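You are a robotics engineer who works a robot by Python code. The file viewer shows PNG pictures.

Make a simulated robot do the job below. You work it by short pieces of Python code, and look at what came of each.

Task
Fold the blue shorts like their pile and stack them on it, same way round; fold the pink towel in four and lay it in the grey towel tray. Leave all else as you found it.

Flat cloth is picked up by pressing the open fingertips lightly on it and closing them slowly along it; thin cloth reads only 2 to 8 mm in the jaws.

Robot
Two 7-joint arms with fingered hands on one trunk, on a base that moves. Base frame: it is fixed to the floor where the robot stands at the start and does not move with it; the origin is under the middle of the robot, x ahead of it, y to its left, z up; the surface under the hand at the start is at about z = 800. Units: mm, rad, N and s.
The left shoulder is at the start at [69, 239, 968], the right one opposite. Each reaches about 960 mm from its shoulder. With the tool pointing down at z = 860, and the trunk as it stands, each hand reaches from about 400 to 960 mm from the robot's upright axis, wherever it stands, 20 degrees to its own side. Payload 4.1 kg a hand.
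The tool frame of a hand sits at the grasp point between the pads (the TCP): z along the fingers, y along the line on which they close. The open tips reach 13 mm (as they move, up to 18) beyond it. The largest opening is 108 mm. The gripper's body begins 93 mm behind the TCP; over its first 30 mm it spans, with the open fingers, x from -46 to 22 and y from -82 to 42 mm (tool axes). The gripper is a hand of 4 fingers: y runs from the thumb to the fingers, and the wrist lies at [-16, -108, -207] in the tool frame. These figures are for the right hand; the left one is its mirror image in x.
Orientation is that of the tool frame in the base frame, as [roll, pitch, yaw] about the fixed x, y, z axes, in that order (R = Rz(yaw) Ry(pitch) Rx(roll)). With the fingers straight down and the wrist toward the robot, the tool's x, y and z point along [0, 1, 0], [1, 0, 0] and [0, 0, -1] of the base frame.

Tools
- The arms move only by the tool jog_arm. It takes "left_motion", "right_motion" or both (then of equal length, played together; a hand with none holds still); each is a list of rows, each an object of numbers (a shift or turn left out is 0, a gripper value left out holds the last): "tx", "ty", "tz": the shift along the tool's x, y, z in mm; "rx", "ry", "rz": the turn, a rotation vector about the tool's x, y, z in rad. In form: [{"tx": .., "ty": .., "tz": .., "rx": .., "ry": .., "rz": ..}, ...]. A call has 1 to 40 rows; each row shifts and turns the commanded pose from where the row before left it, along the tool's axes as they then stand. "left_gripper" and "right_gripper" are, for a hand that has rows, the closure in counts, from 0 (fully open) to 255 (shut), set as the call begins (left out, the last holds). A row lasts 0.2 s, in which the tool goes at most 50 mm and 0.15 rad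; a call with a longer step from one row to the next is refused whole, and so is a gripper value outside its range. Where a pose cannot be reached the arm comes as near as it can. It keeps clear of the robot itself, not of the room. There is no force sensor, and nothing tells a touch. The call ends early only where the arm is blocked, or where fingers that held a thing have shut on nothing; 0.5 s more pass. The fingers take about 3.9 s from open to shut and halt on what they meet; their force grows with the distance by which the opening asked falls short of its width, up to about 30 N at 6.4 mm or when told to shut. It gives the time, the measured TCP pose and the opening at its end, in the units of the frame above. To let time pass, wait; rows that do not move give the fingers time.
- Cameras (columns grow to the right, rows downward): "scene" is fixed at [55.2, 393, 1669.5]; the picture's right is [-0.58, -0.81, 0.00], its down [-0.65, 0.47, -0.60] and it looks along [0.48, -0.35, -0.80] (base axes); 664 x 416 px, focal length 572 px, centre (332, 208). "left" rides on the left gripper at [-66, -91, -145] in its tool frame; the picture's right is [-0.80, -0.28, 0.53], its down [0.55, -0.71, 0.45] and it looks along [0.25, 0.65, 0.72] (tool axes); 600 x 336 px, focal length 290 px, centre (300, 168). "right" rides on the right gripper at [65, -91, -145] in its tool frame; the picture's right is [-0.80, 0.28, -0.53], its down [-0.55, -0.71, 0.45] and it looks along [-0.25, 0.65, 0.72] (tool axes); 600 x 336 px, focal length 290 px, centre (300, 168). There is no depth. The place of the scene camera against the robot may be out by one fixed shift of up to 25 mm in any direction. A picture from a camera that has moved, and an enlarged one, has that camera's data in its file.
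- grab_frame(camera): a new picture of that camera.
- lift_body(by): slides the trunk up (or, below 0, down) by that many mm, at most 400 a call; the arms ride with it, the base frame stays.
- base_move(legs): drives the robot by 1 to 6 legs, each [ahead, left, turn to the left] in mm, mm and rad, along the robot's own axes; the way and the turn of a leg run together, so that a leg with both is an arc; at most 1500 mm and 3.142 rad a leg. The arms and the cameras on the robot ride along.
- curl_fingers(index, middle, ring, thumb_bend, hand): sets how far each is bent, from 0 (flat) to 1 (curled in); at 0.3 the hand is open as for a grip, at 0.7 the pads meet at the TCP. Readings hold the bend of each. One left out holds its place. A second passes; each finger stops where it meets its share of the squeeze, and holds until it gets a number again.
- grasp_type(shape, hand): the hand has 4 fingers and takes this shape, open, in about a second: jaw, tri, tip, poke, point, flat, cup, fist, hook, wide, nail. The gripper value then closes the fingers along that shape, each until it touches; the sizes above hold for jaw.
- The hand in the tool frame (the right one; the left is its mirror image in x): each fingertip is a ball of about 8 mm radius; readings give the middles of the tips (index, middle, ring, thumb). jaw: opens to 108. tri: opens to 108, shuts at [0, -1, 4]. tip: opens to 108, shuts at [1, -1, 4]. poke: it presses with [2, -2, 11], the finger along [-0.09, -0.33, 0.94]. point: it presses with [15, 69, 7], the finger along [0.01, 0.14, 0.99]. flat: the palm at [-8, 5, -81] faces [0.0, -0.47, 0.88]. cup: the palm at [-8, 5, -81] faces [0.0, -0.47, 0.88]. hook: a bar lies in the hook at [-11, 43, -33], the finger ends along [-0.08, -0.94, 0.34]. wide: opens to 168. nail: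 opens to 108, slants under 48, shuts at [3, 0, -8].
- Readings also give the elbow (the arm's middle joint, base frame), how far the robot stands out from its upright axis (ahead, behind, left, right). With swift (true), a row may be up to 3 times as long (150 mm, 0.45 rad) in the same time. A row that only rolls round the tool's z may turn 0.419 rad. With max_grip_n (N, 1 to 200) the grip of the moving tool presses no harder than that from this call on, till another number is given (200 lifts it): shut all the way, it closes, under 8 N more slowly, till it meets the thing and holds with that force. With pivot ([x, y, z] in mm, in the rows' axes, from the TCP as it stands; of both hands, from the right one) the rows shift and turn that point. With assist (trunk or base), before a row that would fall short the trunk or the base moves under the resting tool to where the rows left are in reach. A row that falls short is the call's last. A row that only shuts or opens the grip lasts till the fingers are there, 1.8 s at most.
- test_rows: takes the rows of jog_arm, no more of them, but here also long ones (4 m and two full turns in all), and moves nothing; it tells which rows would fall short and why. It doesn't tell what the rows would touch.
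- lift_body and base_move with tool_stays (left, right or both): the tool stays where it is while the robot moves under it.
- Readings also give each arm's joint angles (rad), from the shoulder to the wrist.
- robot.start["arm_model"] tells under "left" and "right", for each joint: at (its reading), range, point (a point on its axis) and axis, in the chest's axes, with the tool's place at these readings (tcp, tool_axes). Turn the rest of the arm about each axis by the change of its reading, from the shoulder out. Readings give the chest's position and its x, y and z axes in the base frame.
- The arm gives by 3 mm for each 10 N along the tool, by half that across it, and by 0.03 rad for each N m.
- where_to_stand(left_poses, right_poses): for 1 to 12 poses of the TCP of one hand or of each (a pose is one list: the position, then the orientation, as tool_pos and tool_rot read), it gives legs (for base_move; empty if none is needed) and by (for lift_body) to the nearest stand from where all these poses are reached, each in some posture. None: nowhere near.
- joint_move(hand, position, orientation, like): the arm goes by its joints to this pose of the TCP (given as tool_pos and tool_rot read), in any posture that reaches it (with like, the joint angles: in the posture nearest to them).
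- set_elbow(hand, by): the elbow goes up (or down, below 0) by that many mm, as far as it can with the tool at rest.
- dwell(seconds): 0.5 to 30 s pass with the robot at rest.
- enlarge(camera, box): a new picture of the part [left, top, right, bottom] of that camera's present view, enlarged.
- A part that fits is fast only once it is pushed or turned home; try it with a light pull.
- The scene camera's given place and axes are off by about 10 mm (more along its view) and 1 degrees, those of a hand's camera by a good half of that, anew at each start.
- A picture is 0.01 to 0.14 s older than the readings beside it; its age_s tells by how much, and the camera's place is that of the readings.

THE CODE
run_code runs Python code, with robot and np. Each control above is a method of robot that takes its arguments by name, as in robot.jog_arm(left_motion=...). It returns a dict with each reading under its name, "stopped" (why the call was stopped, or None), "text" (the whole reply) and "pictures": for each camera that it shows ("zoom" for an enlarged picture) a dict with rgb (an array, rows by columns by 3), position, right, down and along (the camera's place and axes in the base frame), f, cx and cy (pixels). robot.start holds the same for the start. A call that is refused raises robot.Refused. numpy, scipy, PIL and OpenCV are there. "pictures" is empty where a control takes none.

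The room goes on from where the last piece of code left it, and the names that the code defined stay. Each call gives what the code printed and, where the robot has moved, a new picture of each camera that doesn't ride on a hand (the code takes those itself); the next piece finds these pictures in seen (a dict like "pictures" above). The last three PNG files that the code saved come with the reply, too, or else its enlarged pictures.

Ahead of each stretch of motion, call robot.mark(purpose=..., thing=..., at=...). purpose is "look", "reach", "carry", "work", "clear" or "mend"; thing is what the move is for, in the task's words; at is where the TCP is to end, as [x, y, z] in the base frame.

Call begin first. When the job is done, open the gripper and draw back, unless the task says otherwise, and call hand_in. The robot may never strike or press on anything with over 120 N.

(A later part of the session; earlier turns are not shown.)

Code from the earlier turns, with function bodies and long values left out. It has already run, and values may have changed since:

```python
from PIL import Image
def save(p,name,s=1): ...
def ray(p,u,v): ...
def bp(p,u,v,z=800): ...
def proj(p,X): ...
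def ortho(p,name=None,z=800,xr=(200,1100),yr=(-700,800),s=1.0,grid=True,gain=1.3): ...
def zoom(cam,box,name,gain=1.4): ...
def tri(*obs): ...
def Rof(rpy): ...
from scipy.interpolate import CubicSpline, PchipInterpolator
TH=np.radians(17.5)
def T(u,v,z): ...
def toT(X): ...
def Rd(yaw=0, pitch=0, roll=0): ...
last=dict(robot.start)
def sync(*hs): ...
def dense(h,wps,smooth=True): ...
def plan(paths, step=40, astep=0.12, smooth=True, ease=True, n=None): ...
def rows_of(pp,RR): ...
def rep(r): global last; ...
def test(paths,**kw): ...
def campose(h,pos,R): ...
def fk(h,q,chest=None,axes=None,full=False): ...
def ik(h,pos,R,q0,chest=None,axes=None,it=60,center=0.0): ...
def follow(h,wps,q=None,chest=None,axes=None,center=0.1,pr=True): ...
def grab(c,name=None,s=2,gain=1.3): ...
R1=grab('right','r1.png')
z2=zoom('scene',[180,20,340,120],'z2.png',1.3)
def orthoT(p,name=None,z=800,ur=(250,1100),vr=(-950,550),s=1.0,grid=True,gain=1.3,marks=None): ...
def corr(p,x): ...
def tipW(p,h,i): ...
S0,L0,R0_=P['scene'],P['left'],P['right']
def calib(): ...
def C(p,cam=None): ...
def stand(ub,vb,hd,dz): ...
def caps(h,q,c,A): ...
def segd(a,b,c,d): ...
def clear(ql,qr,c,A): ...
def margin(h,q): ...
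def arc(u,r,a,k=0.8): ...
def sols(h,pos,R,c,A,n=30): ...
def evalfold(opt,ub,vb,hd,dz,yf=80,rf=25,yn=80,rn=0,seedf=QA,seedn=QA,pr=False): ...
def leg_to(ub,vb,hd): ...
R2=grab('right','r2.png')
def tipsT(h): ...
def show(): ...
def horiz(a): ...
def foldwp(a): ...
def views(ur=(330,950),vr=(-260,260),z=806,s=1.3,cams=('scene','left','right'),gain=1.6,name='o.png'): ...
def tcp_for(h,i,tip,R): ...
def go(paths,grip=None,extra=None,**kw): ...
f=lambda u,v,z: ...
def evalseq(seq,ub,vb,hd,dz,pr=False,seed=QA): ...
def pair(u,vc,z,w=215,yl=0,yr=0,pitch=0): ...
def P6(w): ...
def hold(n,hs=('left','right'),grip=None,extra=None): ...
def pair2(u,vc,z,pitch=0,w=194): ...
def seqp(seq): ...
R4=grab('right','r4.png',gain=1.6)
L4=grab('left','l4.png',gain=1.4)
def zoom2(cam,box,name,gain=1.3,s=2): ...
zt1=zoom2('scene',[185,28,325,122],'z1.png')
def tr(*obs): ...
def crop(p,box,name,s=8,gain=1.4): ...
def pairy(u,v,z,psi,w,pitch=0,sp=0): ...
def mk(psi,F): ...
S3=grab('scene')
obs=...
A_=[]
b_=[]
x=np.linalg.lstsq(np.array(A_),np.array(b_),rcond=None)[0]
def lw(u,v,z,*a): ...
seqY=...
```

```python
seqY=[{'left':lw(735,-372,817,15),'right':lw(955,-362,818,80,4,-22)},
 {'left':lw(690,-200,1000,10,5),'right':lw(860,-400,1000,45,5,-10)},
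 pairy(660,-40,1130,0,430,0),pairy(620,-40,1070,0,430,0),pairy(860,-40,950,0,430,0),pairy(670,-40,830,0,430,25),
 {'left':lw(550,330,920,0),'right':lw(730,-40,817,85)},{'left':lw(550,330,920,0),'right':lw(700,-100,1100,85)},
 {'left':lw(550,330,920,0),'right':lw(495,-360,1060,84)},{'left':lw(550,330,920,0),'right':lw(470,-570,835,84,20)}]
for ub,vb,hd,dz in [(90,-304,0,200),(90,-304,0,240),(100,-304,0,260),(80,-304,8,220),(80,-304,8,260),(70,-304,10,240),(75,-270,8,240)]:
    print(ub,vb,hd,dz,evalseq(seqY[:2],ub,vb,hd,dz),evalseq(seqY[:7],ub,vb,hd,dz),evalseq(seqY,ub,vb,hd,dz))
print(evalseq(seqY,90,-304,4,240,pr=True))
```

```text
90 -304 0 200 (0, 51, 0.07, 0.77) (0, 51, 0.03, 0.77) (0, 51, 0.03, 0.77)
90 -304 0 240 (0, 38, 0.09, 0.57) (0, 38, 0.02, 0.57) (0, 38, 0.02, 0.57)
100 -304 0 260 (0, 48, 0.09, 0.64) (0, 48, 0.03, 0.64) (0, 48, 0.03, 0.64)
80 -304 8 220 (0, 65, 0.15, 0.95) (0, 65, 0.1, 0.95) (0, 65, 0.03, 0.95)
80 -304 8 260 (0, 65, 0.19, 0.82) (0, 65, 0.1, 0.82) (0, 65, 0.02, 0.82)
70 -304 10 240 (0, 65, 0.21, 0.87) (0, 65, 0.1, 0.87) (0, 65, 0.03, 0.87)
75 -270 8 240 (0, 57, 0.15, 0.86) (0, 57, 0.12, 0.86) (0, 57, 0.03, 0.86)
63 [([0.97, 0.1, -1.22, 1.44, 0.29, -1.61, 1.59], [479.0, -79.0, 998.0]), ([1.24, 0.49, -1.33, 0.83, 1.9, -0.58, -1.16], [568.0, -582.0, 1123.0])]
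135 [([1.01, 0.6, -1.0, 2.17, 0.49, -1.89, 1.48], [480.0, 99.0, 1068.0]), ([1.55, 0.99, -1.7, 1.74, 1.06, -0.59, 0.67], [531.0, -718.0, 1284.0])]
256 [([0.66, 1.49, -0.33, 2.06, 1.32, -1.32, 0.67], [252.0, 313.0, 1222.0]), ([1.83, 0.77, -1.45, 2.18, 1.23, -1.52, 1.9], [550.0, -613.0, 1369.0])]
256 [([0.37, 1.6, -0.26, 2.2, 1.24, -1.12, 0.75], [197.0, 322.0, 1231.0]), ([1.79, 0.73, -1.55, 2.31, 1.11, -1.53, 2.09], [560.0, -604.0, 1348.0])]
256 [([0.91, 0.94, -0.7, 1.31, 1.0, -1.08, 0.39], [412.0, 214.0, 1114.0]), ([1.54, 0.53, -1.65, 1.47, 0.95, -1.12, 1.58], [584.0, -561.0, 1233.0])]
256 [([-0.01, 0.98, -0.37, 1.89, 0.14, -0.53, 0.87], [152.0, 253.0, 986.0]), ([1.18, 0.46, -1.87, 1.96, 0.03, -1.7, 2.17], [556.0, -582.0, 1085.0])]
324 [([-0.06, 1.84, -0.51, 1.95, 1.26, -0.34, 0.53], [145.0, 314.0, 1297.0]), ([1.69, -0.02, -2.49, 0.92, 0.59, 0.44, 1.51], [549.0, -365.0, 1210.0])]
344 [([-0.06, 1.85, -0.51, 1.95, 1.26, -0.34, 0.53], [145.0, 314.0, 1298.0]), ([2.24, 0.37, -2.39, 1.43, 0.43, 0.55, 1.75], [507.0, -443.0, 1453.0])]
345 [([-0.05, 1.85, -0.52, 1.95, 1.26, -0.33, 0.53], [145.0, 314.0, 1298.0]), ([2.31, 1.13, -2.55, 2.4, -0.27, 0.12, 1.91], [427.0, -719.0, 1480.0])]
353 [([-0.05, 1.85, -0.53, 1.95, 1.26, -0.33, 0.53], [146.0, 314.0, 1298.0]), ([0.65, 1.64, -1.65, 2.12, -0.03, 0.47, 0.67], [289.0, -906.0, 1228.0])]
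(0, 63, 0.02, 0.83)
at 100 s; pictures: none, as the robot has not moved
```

```python
pa={'left':[(T(690,-350,925),Rd(12))],'right':[(T(850,-440,935),Rd(75,0,-20))]}
r=test(pa)
if 'short' not in r['text']:
    robot.mark(purpose='reach',thing='pink towel',at=T(850,-440,935).round().tolist())
    r=go(pa)
    r=robot.lift_body(by=-100,tool_stays='both');rep(r)
    r=robot.base_move(legs=[leg_to(75,-300,8)],tool_stays='both');rep(r);sync()
    print(toT(np.r_[last['robot x, y, heading'][:2],0]),np.degrees(last['robot x, y, heading'][2]-TH))
    R6=grab('right','r4.png',gain=1.3);L6=grab('left','l4.png',gain=1.3);R6['cam']='right';L6['cam']='left'
```

```text
rows 12 every row is in reach
left fingertips at the last pose, as now bent (base frame): [[800.0, -118.0, 921.0], [791.0, -102.0, 920.0], [783.0, -86.0, 925.0], [730.0, -143.0, 921.0]]
right fingertips at the last pose, as now bent (base frame): [[936.0, -131.0, 928.0], [952.0, -130.0, 934.0], [968.0, -129.0, 943.0], [950.0, -204.0, 933.0]]
t 103.4 stopped: None base [137.4, -275.5, 0.298] chest z [142.9, -276.4, 1299.5]
  left T [ 690.2 -351.6  924.7] err [ 0.2 -1.6 -0.3] 0.003 open 57.4 elbowT [ 482.  -30. 1145.] q [ 1.09  0.36 -1.38  1.68  0.48 -1.59  1.77]
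  right T [ 850.2 -442.7  934.5] err [ 0.2 -2.7 -0.5] 0.005 open 57.7 elbowT [ 474. -699. 1222.] q [ 1.18  0.7  -1.31  1.3   1.47 -0.62 -0.66]
t 105.5 stopped: None base [137.5, -275.5, 0.298] chest z [142.7, -276.1, 1200.1]
  left T [ 690.8 -351.9  924.8] err [ 0.8 -1.9 -0.2] 0.003 open 57.4 elbowT [ 502.  -27. 1094.] q [ 1.21  0.4  -1.25  1.8   0.62 -1.74  1.74]
  right T [ 849.6 -442.7  934.6] err [-0.4 -2.7 -0.4] 0.005 open 57.7 elbowT [ 475. -718. 1179.] q [ 1.3   0.8  -1.28  1.42  1.52 -0.73 -0.58]
t 107.5 stopped: None base [155.2, -263.1, 0.444] chest z [166.9, -264.2, 1198.6]
  left T [ 691.1 -351.5  924.2] err [ 1.1 -1.5 -0.8] 0.002 open 57.4 elbowT [ 494.  -28. 1094.] q [ 1.26  0.23 -1.3   1.74  0.61 -1.73  1.72]
  right T [ 849.8 -443.   934.5] err [-0.2 -3.  -0.5] 0.006 open 57.7 elbowT [ 502. -752. 1193.] q [ 1.19  1.1  -1.28  1.7   1.39 -0.66 -0.37]
[  68.90117491 -297.59246982    0.        ] 7.939326103808552
at 107 s; pictures: scene, r4.png, l4.png
```

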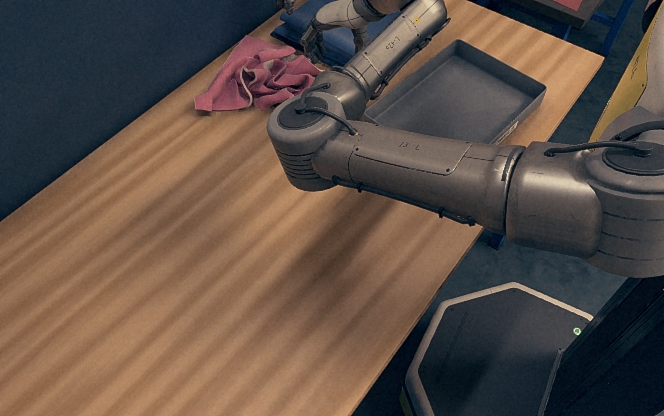

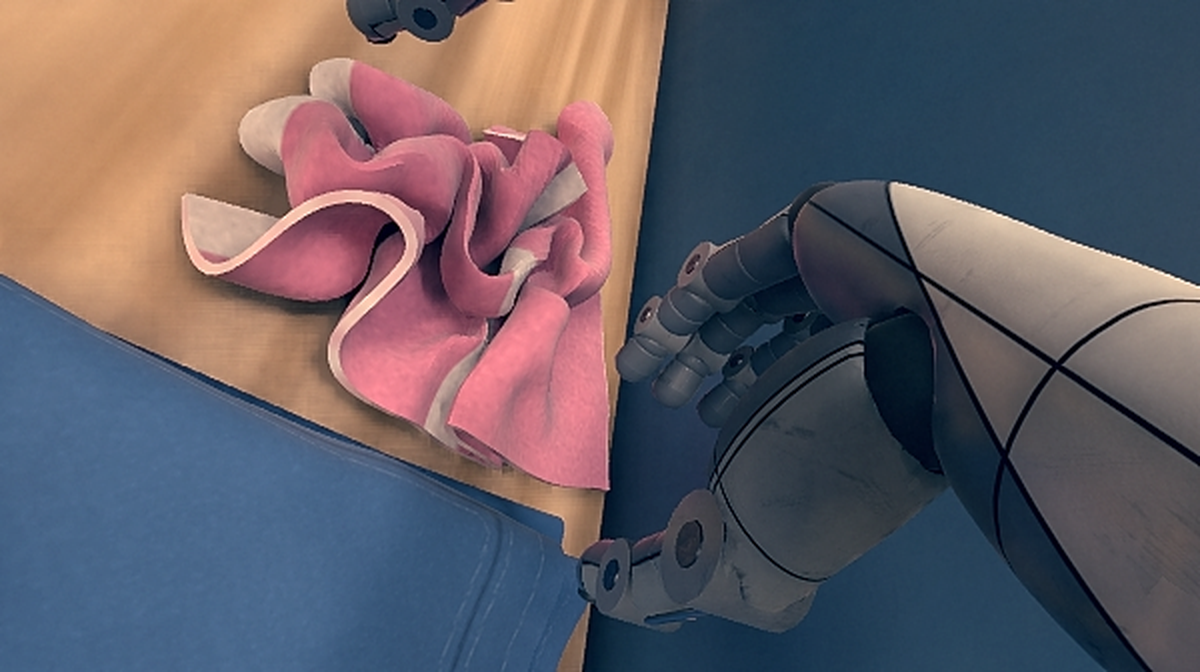

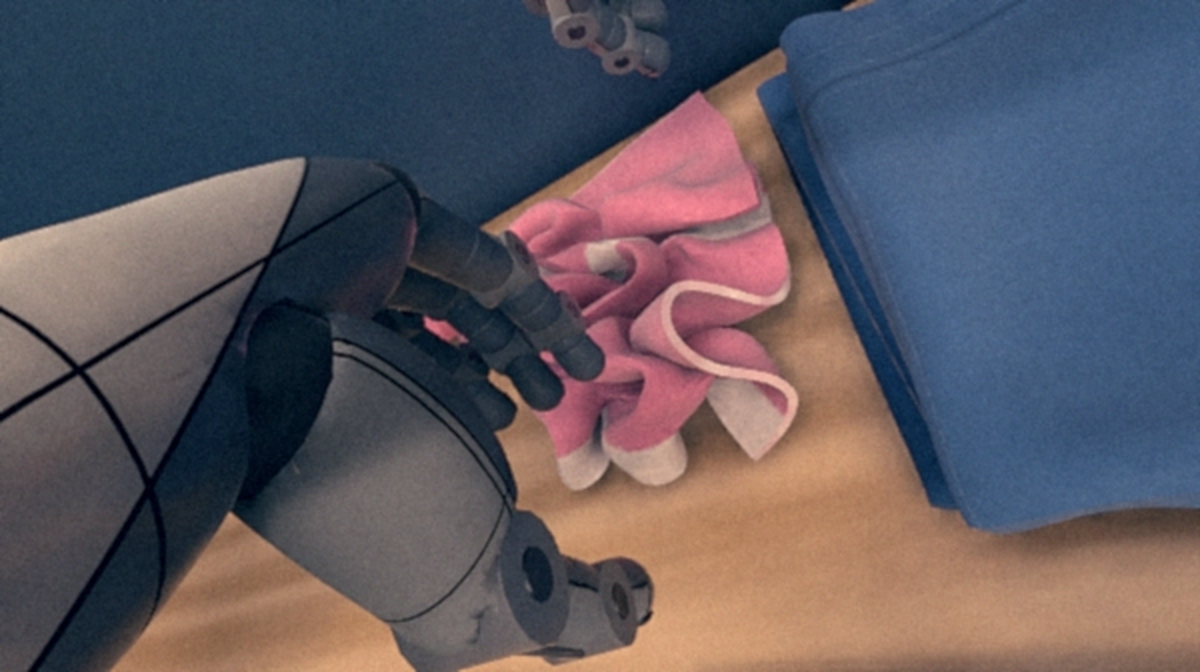

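```python
zr=zoom2('right',[80,60,240,170],'z1.png',gain=1.2)
zl=zoom2('left',[290,125,450,245],'z2.png',gain=1.3)
zr2=zoom2('right',[190,130,350,270],'z3.png',gain=1.2)
print('C',tr((z2,1245,598),(R6,184,193),(L6,757,461)))
print('B',tr((zt1,585,65),(R6,609,489),(L6,700,91)))
```

```text
C (array([ 722.5, -368.2,  804.2]), [1.4, 0.9, 1.7])
B (array([ 992.2, -402.7,  804.4]), [0.2, 1.2, 1.2])
at 107 s; pictures: z1.png, z2.png, z3.png
```

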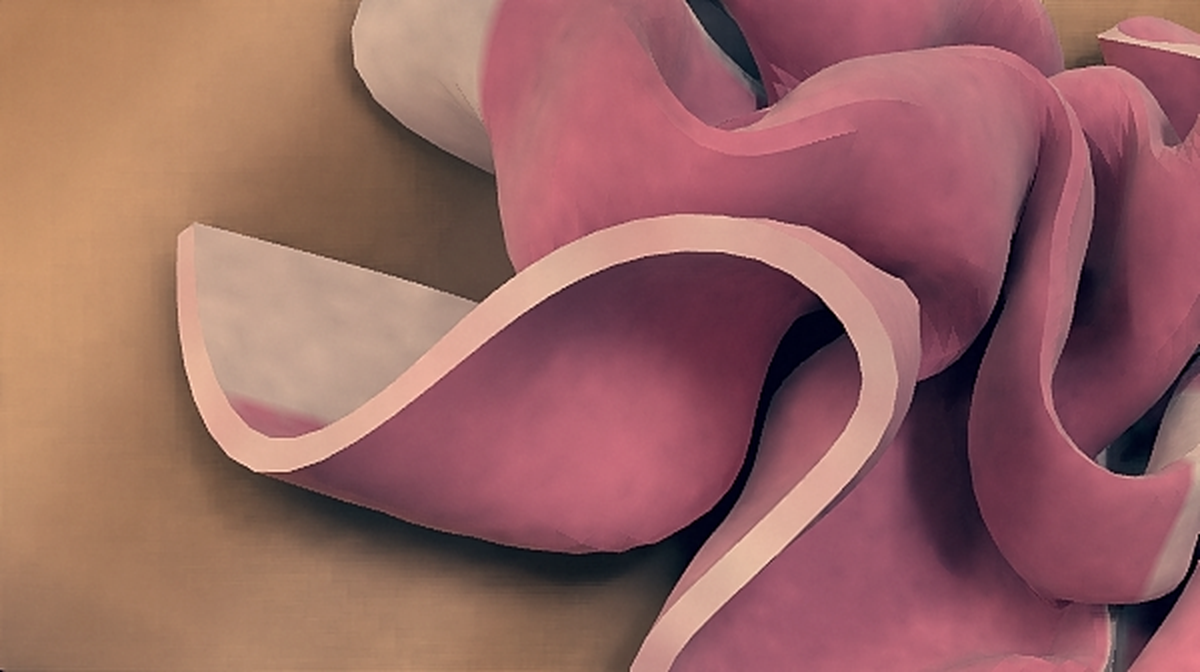

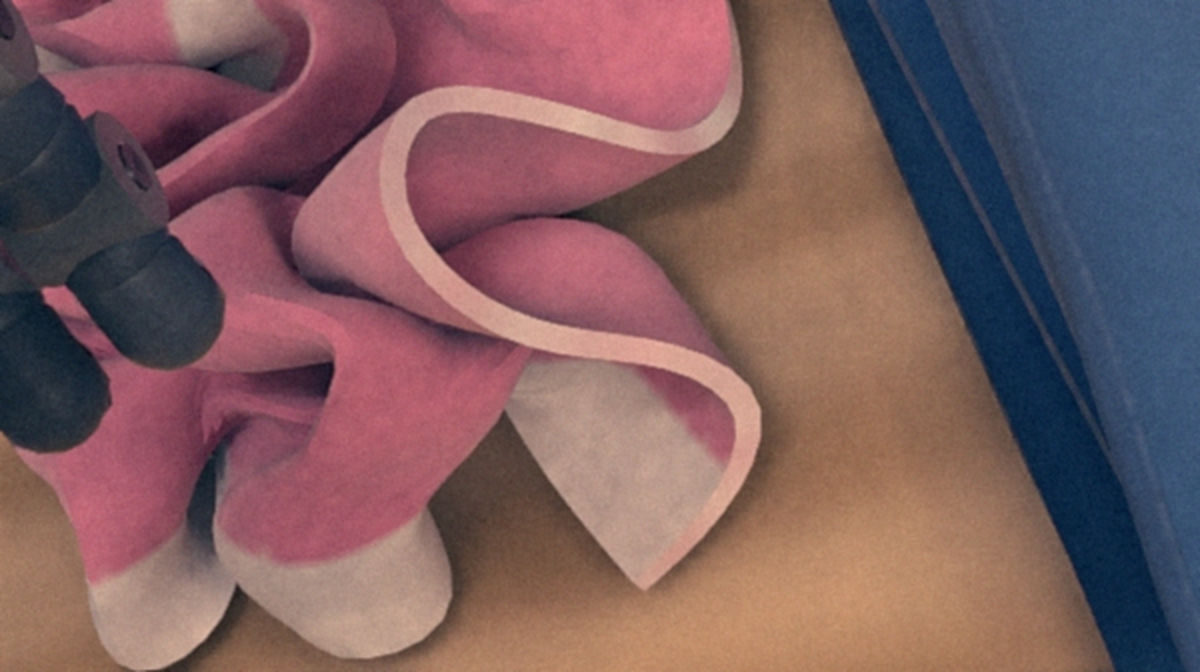

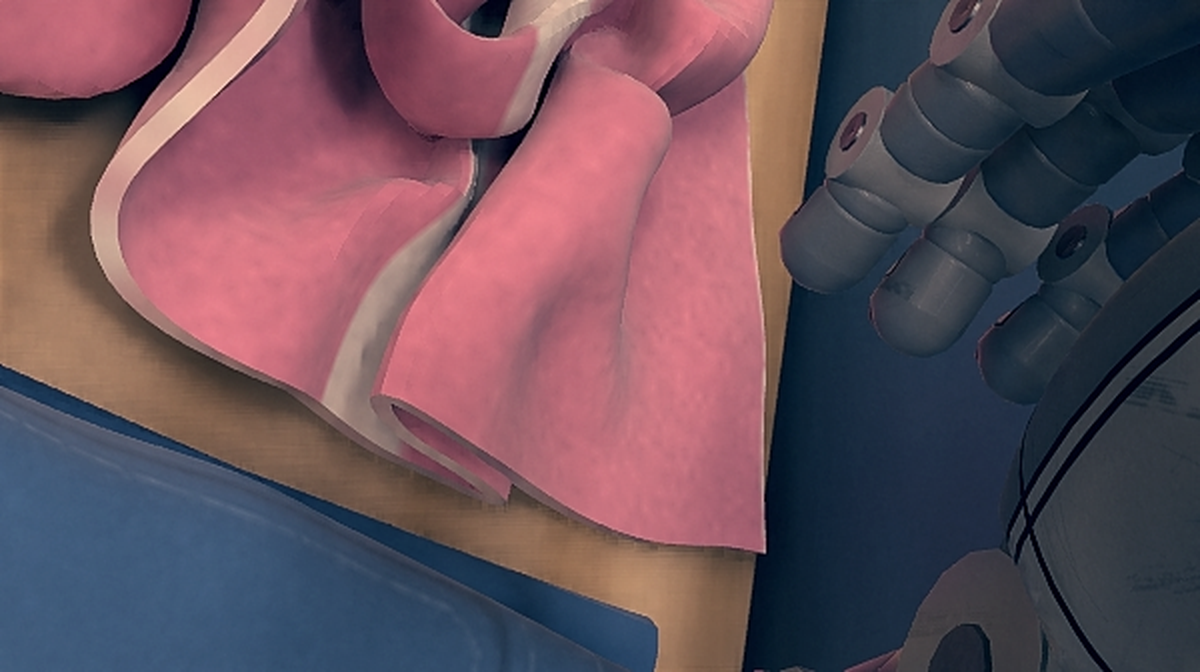

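```python
er=np.array([(188,228),(188,310),(200,375),(230,435),(272,455),(330,435),(420,380),(520,295),(610,245),(700,230),(800,250),(860,305),(882,380),(860,450),(780,530),(680,620),(650,670)])/2
el=np.array([(646,586),(690,535),(735,480),(748,420),(730,380),(680,358),(590,342),(510,322),(440,275),(400,220),(393,160),(420,110),(470,98),(560,115),(660,140),(715,130),(735,80)])/2
def dens(e,n=200):
    t=np.r_[0,np.cumsum(np.linalg.norm(np.diff(e,axis=0),axis=1))];return CubicSpline(t,e)(np.linspace(0,t[-1],n))
Er,El=dens(er,60),dens(el,240)
D=np.array([[tri((C(zr),*a),(C(zl),*b))[1][0] for b in El] for a in Er])
acc=np.full(D.shape,1e9);acc[0,0]=0;back=np.zeros(D.shape,int)
for i in range(1,len(Er)):
    for j in range(len(El)):
        lo=max(0,j-9);c=acc[i-1,lo:j+1]+0.03*(np.arange(j-lo,-1,-1)-4)**2;k=c.argmin();acc[i,j]=c[k]+D[i,j];back[i,j]=lo+k
j=acc[-1].argmin();path=[]
for i in range(len(Er)-1,-1,-1): path.append((i,j));j=back[i,j]
E3=np.array([toT(tri((C(zr),*Er[i]),(C(zl),*El[j]))[0]) for i,j in path[::-1]])
s=np.r_[0,np.cumsum(np.linalg.norm(np.diff(E3,axis=0),axis=1))]
for k in range(0,60,3): print(round(s[k]),E3[k].round())
a=orthoT(C(L6),None,z=805,ur=(680,830),vr=(-440,-290),s=4,gain=1.3,marks=list(E3[:40:2]))
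b=orthoT(C(R6),None,z=805,ur=(860,1010),vr=(-440,-290),s=4,gain=1.3)
Image.fromarray(np.hstack([a,b])).save('o.png')
```

```text
0 [ 722. -370.  806.]
11 [ 727. -377.  805.]
20 [ 732. -384.  803.]
36 [ 736. -394.  813.]
47 [ 742. -397.  821.]
56 [ 745. -393.  829.]
64 [ 748. -387.  833.]
72 [ 749. -381.  838.]
81 [ 751. -375.  844.]
89 [ 754. -370.  851.]
98 [ 758. -367.  857.]
106 [ 764. -364.  863.]
115 [ 770. -365.  868.]
124 [ 777. -369.  872.]
138 [ 787. -367.  862.]
148 [ 792. -373.  857.]
157 [ 792. -380.  851.]
167 [ 790. -386.  844.]
177 [ 789. -392.  836.]
187 [ 789. -397.  828.]
at 107 s; pictures: o.png
```

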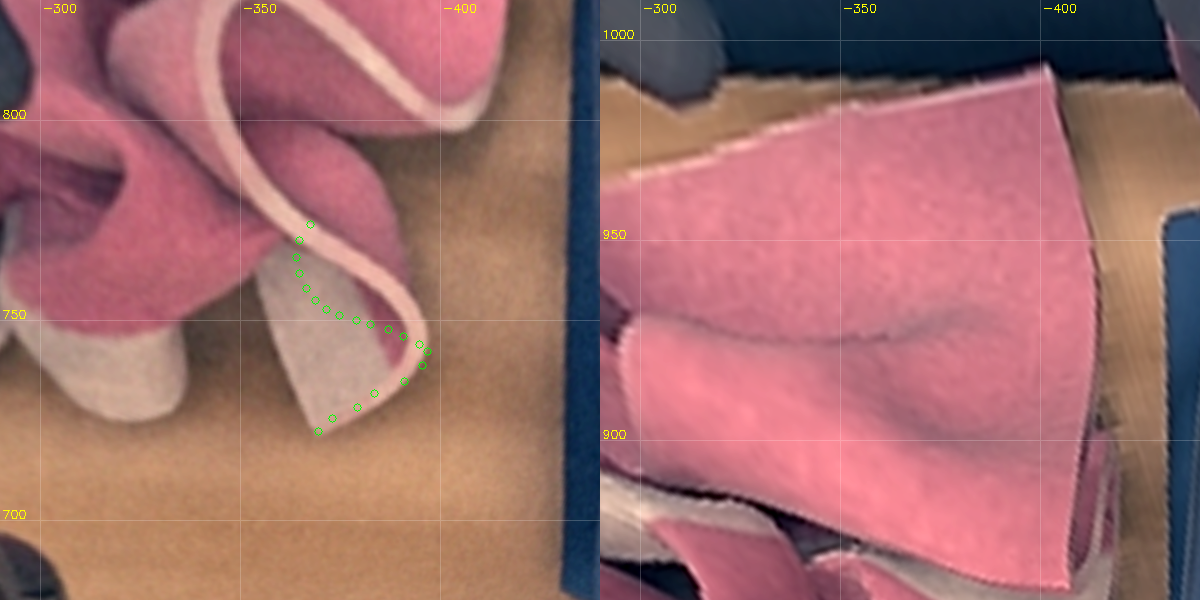

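```python
Rl=Rd(-5,9)
pa={'left':[(T(820,-240,925),Rd(2,6)),(T(905,-181,872),Rl)]}
r=test({'left':pa['left']+[(T(915,-181,819),Rl)]})
if 'short' not in r['text']:
    robot.mark(purpose='reach',thing='pink towel',at=T(915,-181,819).round().tolist())
    r=go(pa);show()
    L7=grab('left','l4.png',gain=1.3);L7['cam']='left'
    a=orthoT(C(L7),None,z=825,ur=(830,1000),vr=(-290,-120),s=4,gain=1.3,marks=tipsT('left'))
    b=orthoT(C(zt1),None,z=825,ur=(830,1000),vr=(-290,-120),s=4,gain=1.3,marks=tipsT('left'))
    Image.fromarray(np.hstack([a,b])).save('o.png')
```

```text
rows 10 every row is in reach
left fingertips at the last pose, as now bent (base frame): [[964.0, 102.0, 821.0], [961.0, 119.0, 820.0], [957.0, 137.0, 825.0], [891.0, 98.0, 810.0]]
t 110.3 stopped: None base [155.1, -263.1, 0.444] chest z [167.0, -263.8, 1198.3]
  left T [ 905.3 -182.5  871.4] err [ 0.3 -1.5 -0.6] 0.005 open 57.4 elbowT [ 485.   40. 1098.] q [ 1.23  0.41 -1.33  1.16  0.62 -0.86  1.1 ]
  right T [ 849.8 -443.1  934.5] err [-0.1 -0.2  0. ] 0.0 open 57.7 elbowT [ 502. -753. 1193.] q [ 1.19  1.1  -1.28  1.71  1.39 -0.66 -0.37]
   left [[-7.8, 36.6, 3.1], [9.6, 35.5, 5.0], [28.3, 37.2, 0.8], [3.8, -37.0, 2.4]] [0.49, 0.49, 0.49, 0.48] tipz [np.float64(873.9), np.float64(871.9), np.float64(876.4), np.float64(863.4)]
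   right [[8.1, 35.7, 4.0], [-10.2, 35.1, 4.8], [-28.1, 36.6, 0.9], [-3.8, -37.7, 2.9]] [0.49, 0.49, 0.49, 0.49] tipz [np.float64(928.1), np.float64(933.7), np.float64(943.5), np.float64(932.9)]
at 110 s; pictures: scene, l4.png, o.png
```

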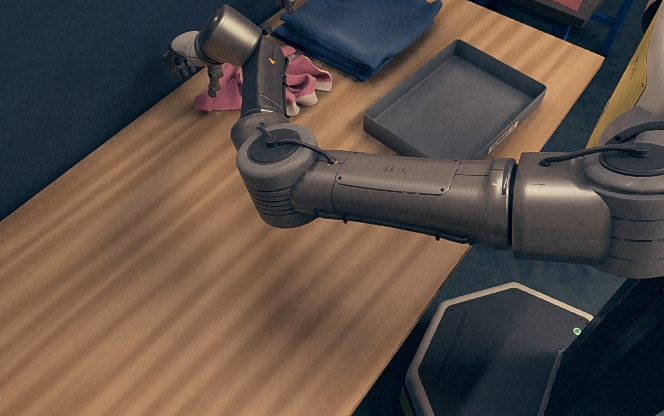

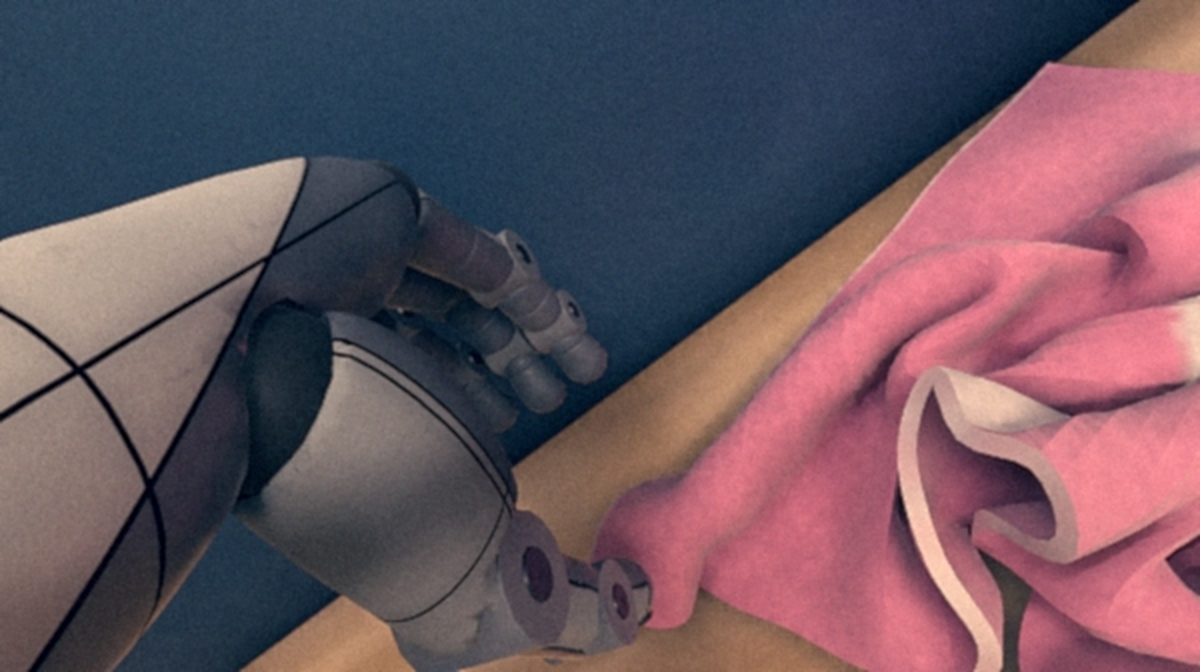

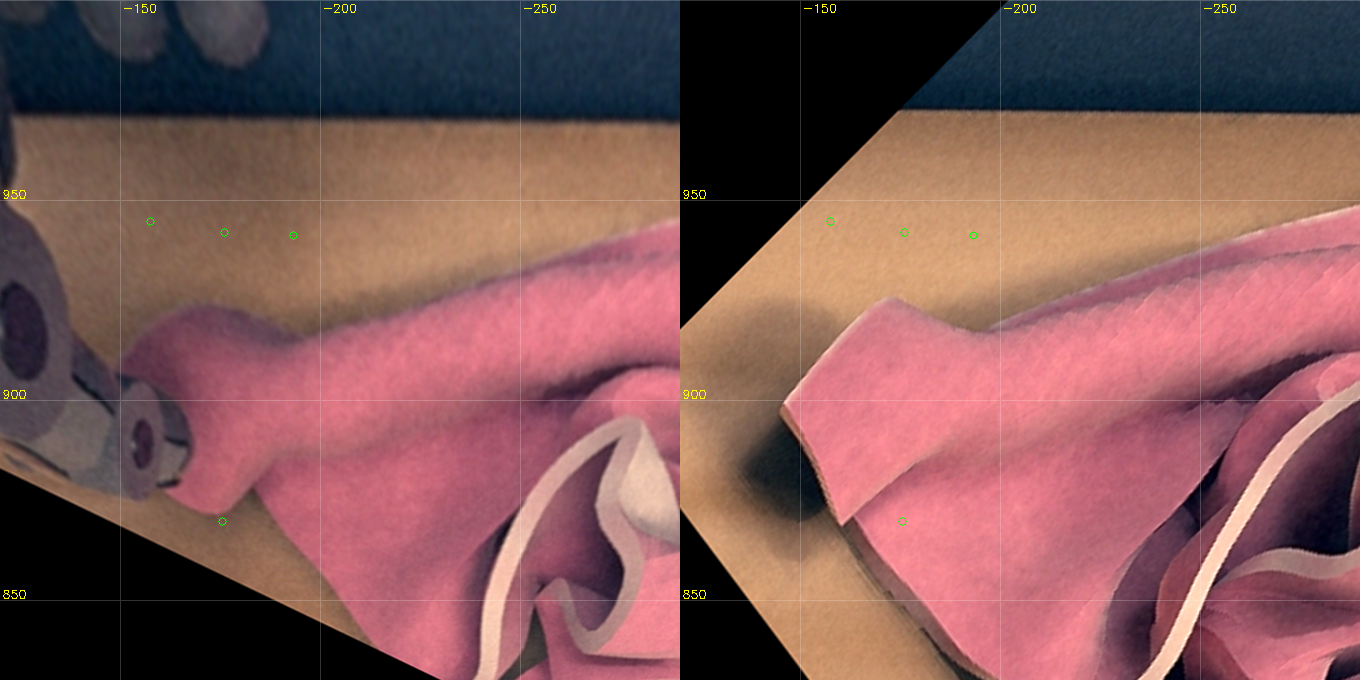

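```python
Rl=Rd(0,6)
pa={'left':[(T(902,-178,840),Rl),(T(902,-178,819),Rl)]}
r=test(pa,step=15)
if 'short' not in r['text']:
    r=go(pa,step=15);show()
    r=hold(1,('left',),grip={'left':255},extra={'max_grip_n':20});show()
    L7=grab('left','l4.png',gain=1.3);R7=grab('right','r4.png',gain=1.3)
```

```text
rows 5 every row is in reach
left fingertips at the last pose, as now bent (base frame): [[951.0, 104.0, 819.0], [945.0, 121.0, 818.0], [940.0, 139.0, 823.0], [878.0, 94.0, 813.0]]
t 112.3 stopped: None base [155.1, -263.1, 0.444] chest z [167.0, -263.8, 1198.6]
  left T [ 902.1 -178.5  819.8] err [ 0.1 -0.5  0.8] 0.005 open 57.4 elbowT [ 482.   16. 1077.] q [ 1.19  0.33 -1.37  1.03  0.61 -0.85  1.16]
  right T [ 849.8 -443.1  934.5] err [-0.1 -0.2  0. ] 0.0 open 57.7 elbowT [ 502. -753. 1193.] q [ 1.19  1.1  -1.28  1.71  1.39 -0.66 -0.37]
   left [[-7.8, 36.6, 3.1], [9.6, 35.5, 5.0], [28.3, 37.2, 0.8], [3.8, -37.0, 2.4]] [0.49, 0.49, 0.49, 0.48] tipz [np.float64(820.5), np.float64(818.6), np.float64(823.0), np.float64(813.6)]
   right [[8.1, 35.7, 4.0], [-10.2, 35.1, 4.8], [-28.1, 36.6, 0.9], [-3.8, -37.7, 2.9]] [0.49, 0.49, 0.49, 0.49] tipz [np.float64(928.1), np.float64(933.7), np.float64(943.5), np.float64(932.9)]
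t 115.6 stopped: None base [155.1, -263.1, 0.444] chest z [166.9, -263.8, 1198.6]
  left T [ 902.1 -178.6  820. ] err [ 0.1 -0.6  1. ] 0.005 open 0.0 elbowT [ 482.   16. 1077.] q [ 1.19  0.33 -1.37  1.03  0.61 -0.85  1.17]
  right T [ 849.7 -443.1  934.5] err [-0.2 -0.2  0. ] 0.0 open 57.7 elbowT [ 502. -753. 1193.] q [ 1.19  1.1  -1.28  1.71  1.39 -0.66 -0.37]
   left [[-8.0, 4.8, 5.1], [9.5, -0.4, 3.2], [26.8, -0.5, -0.3], [-1.3, -10.5, 3.0]] [0.7, 0.72, 0.72, 0.68] tipz [np.float64(815.4), np.float64(816.8), np.float64(820.4), np.float64(815.9)]
   right [[8.1, 35.7, 4.0], [-10.2, 35.1, 4.8], [-28.1, 36.6, 0.9], [-3.8, -37.7, 2.9]] [0.49, 0.49, 0.49, 0.49] tipz [np.float64(928.1), np.float64(933.7), np.float64(943.5), np.float64(932.9)]
at 116 s; pictures: scene, l4.png, r4.png
```

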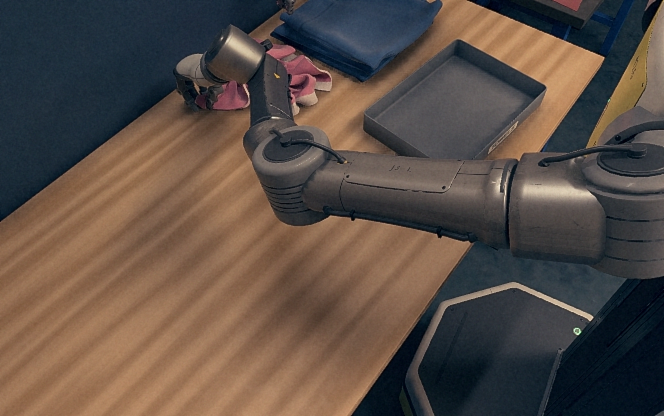

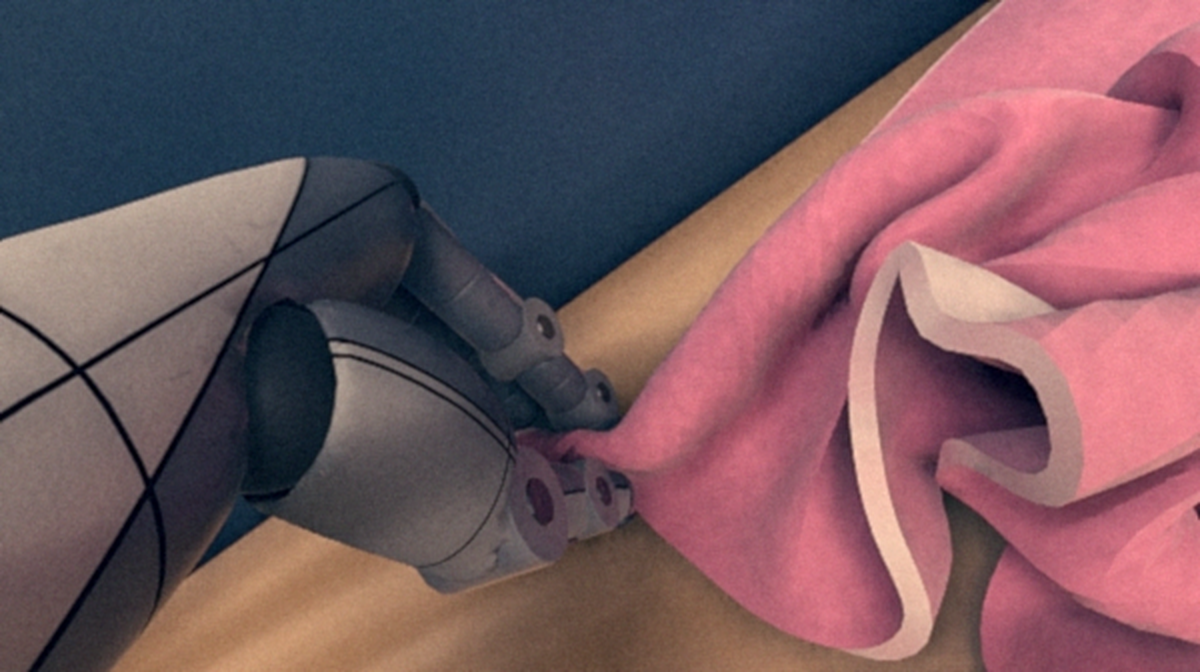

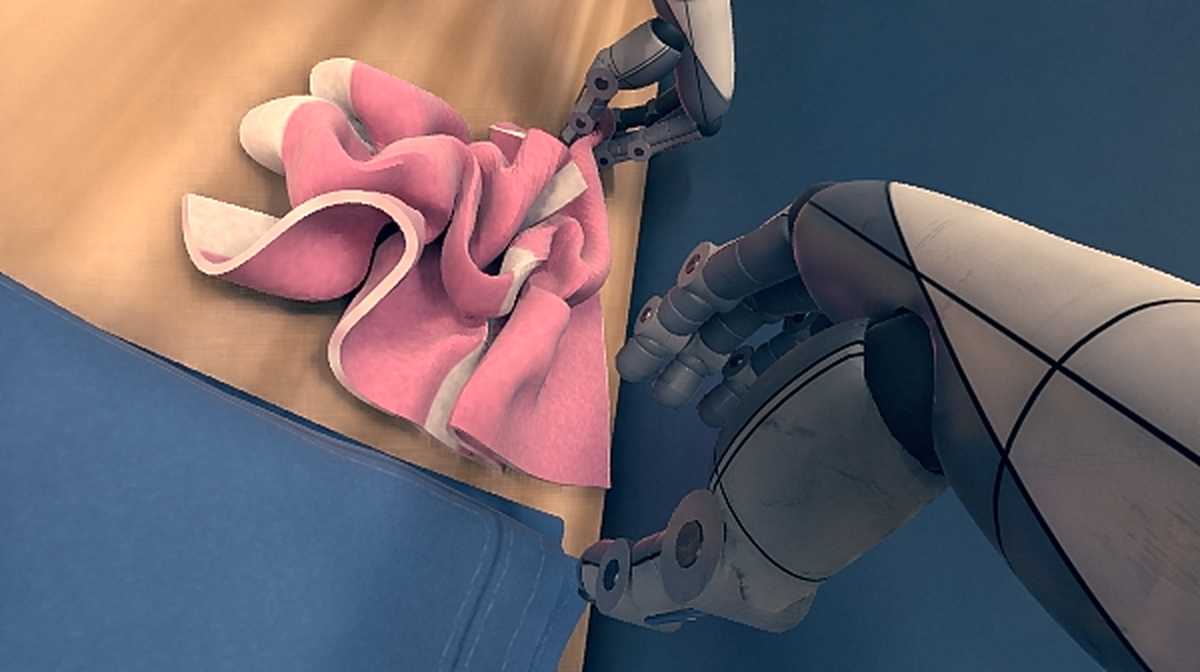

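```python
pa={'left':[(T(885,-135,830),Rd(8,5)),(T(828,0,835),Rd(15,4))],'right':[(T(855,-400,925),Rd(60,0,-14)),(T(868,-275,905),Rd(22,0,0))]}
r=test(pa,step=20)
if 'short' not in r['text']:
    robot.mark(purpose='work',thing='pink towel',at=T(828,0,835).round().tolist())
    r=go(pa,step=20);show()
    L7=grab('left','l4.png',gain=1.3);R7=grab('right','r4.png',gain=1.3)
    o=views(s=1.3,z=805,ur=(650,1030),vr=(-400,0),gain=1.3)
```

```text
rows 11 every row is in reach
left fingertips at the last pose, as now bent (base frame): [[798.0, 243.0, 830.0], [785.0, 257.0, 831.0], [775.0, 271.0, 835.0], [781.0, 242.0, 831.0]]
right fingertips at the last pose, as now bent (base frame): [[933.0, 28.0, 900.0], [944.0, 14.0, 900.0], [957.0, 0.0, 904.0], [884.0, -28.0, 901.0]]
t 119.2 stopped: None base [155.1, -263.1, 0.444] chest z [166.4, -262.2, 1199.2]
  left T [ 8.284e+02 -5.000e-01  8.354e+02] err [ 0.4 -0.5  0.4] 0.003 open 0.0 elbowT [ 415.  166. 1081.] q [ 1.03  0.73 -1.26  1.48  0.54 -1.07  1.34]
  right T [ 867.4 -274.9  904.3] err [-0.6  0.1 -0.7] 0.005 open 57.7 elbowT [ 559. -604. 1121.] q [ 1.19  0.64 -1.22  1.46  0.83 -1.05  0.95]
   left [[-11.4, 2.7, 5.2], [9.9, 0.2, 5.3], [26.8, -0.5, -0.3], [-0.9, -10.2, 4.0]] [0.68, 0.71, 0.72, 0.7] tipz [np.float64(830.4), np.float64(830.1), np.float64(835.6), np.float64(830.7)]
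   right [[8.1, 35.7, 4.0], [-10.2, 35.1, 4.8], [-28.1, 36.6, 0.9], [-3.8, -37.7, 2.9]] [0.49, 0.49, 0.49, 0.49] tipz [np.float64(900.3), np.float64(899.4), np.float64(903.3), np.float64(901.5)]
at 119 s; pictures: scene, l4.png, r4.png, o.png
```

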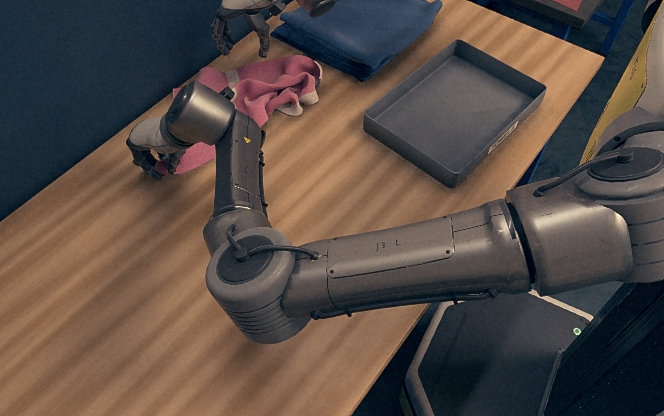

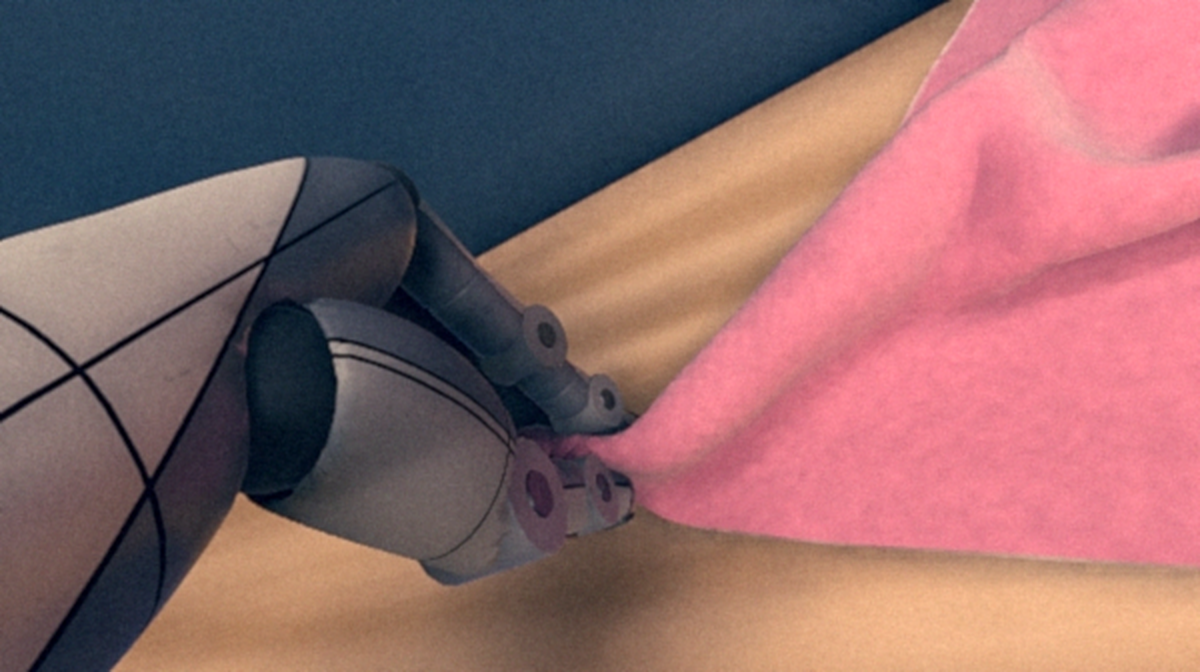

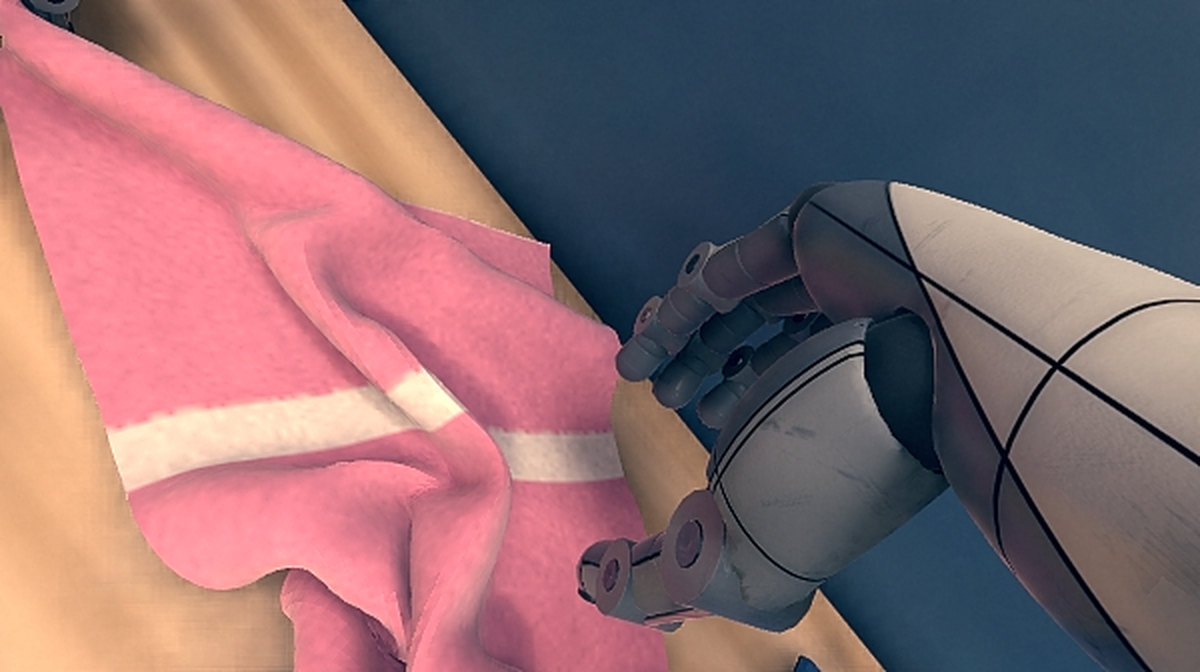

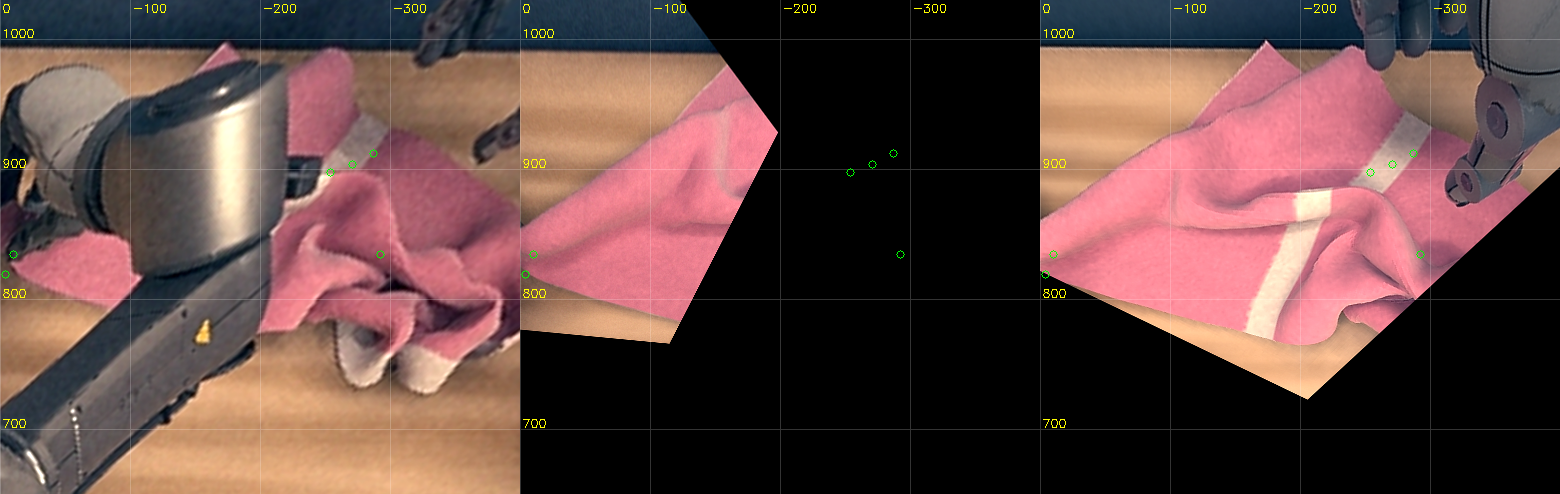

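```python
pa={'left':[(T(780,150,850),Rd(15,4)),(T(735,330,850),Rd(15,4))],'right':[(T(800,-300,930),Rd(12,0,0)),(T(700,-290,950),Rd(5,0,0))]}
r=test(pa,step=25)
if 'short' not in r['text']:
    robot.mark(purpose='work',thing='pink towel',at=T(735,330,850).round().tolist())
    r=go(pa,step=25);show()
    R7=grab('right','r4.png',gain=1.3)
    o=views(s=1.0,z=805,ur=(550,1030),vr=(-400,380),gain=1.3,cams=('scene','right'))
    z1=zoom2('scene',[20,50,340,250],'z1.png')
```

```text
rows 15 every row is in reach
left fingertips at the last pose, as now bent (base frame): [[611.0, 528.0, 845.0], [597.0, 544.0, 845.0], [587.0, 558.0, 850.0], [593.0, 529.0, 845.0]]
right fingertips at the last pose, as now bent (base frame): [[785.0, -45.0, 945.0], [792.0, -62.0, 945.0], [800.0, -78.0, 948.0], [722.0, -84.0, 946.0]]
t 123.4 stopped: None base [155.1, -263.1, 0.444] chest z [164.8, -261.4, 1198.8]
  left T [735.2 329.5 849.3] err [ 0.2 -0.5 -0.7] 0.003 open 0.0 elbowT [ 281.  293. 1155.] q [ 0.91  1.25 -1.27  1.4   0.94 -0.56  0.88]
  right T [ 700.  -289.4  949.2] err [-0.   0.6 -0.8] 0.004 open 57.7 elbowT [ 542. -653. 1111.] q [ 1.11  0.75 -1.18  2.12  0.65 -1.62  1.56]
   left [[-11.4, 2.7, 5.2], [9.9, 0.2, 5.3], [26.8, -0.5, -0.3], [-0.9, -10.2, 4.0]] [0.68, 0.71, 0.72, 0.7] tipz [np.float64(844.3), np.float64(844.0), np.float64(849.5), np.float64(844.6)]
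   right [[8.1, 35.7, 4.0], [-10.2, 35.1, 4.8], [-28.1, 36.6, 0.9], [-3.8, -37.7, 2.9]] [0.49, 0.49, 0.49, 0.49] tipz [np.float64(945.2), np.float64(944.4), np.float64(948.3), np.float64(946.3)]
at 123 s; pictures: scene, r4.png, o.png, z1.png
```

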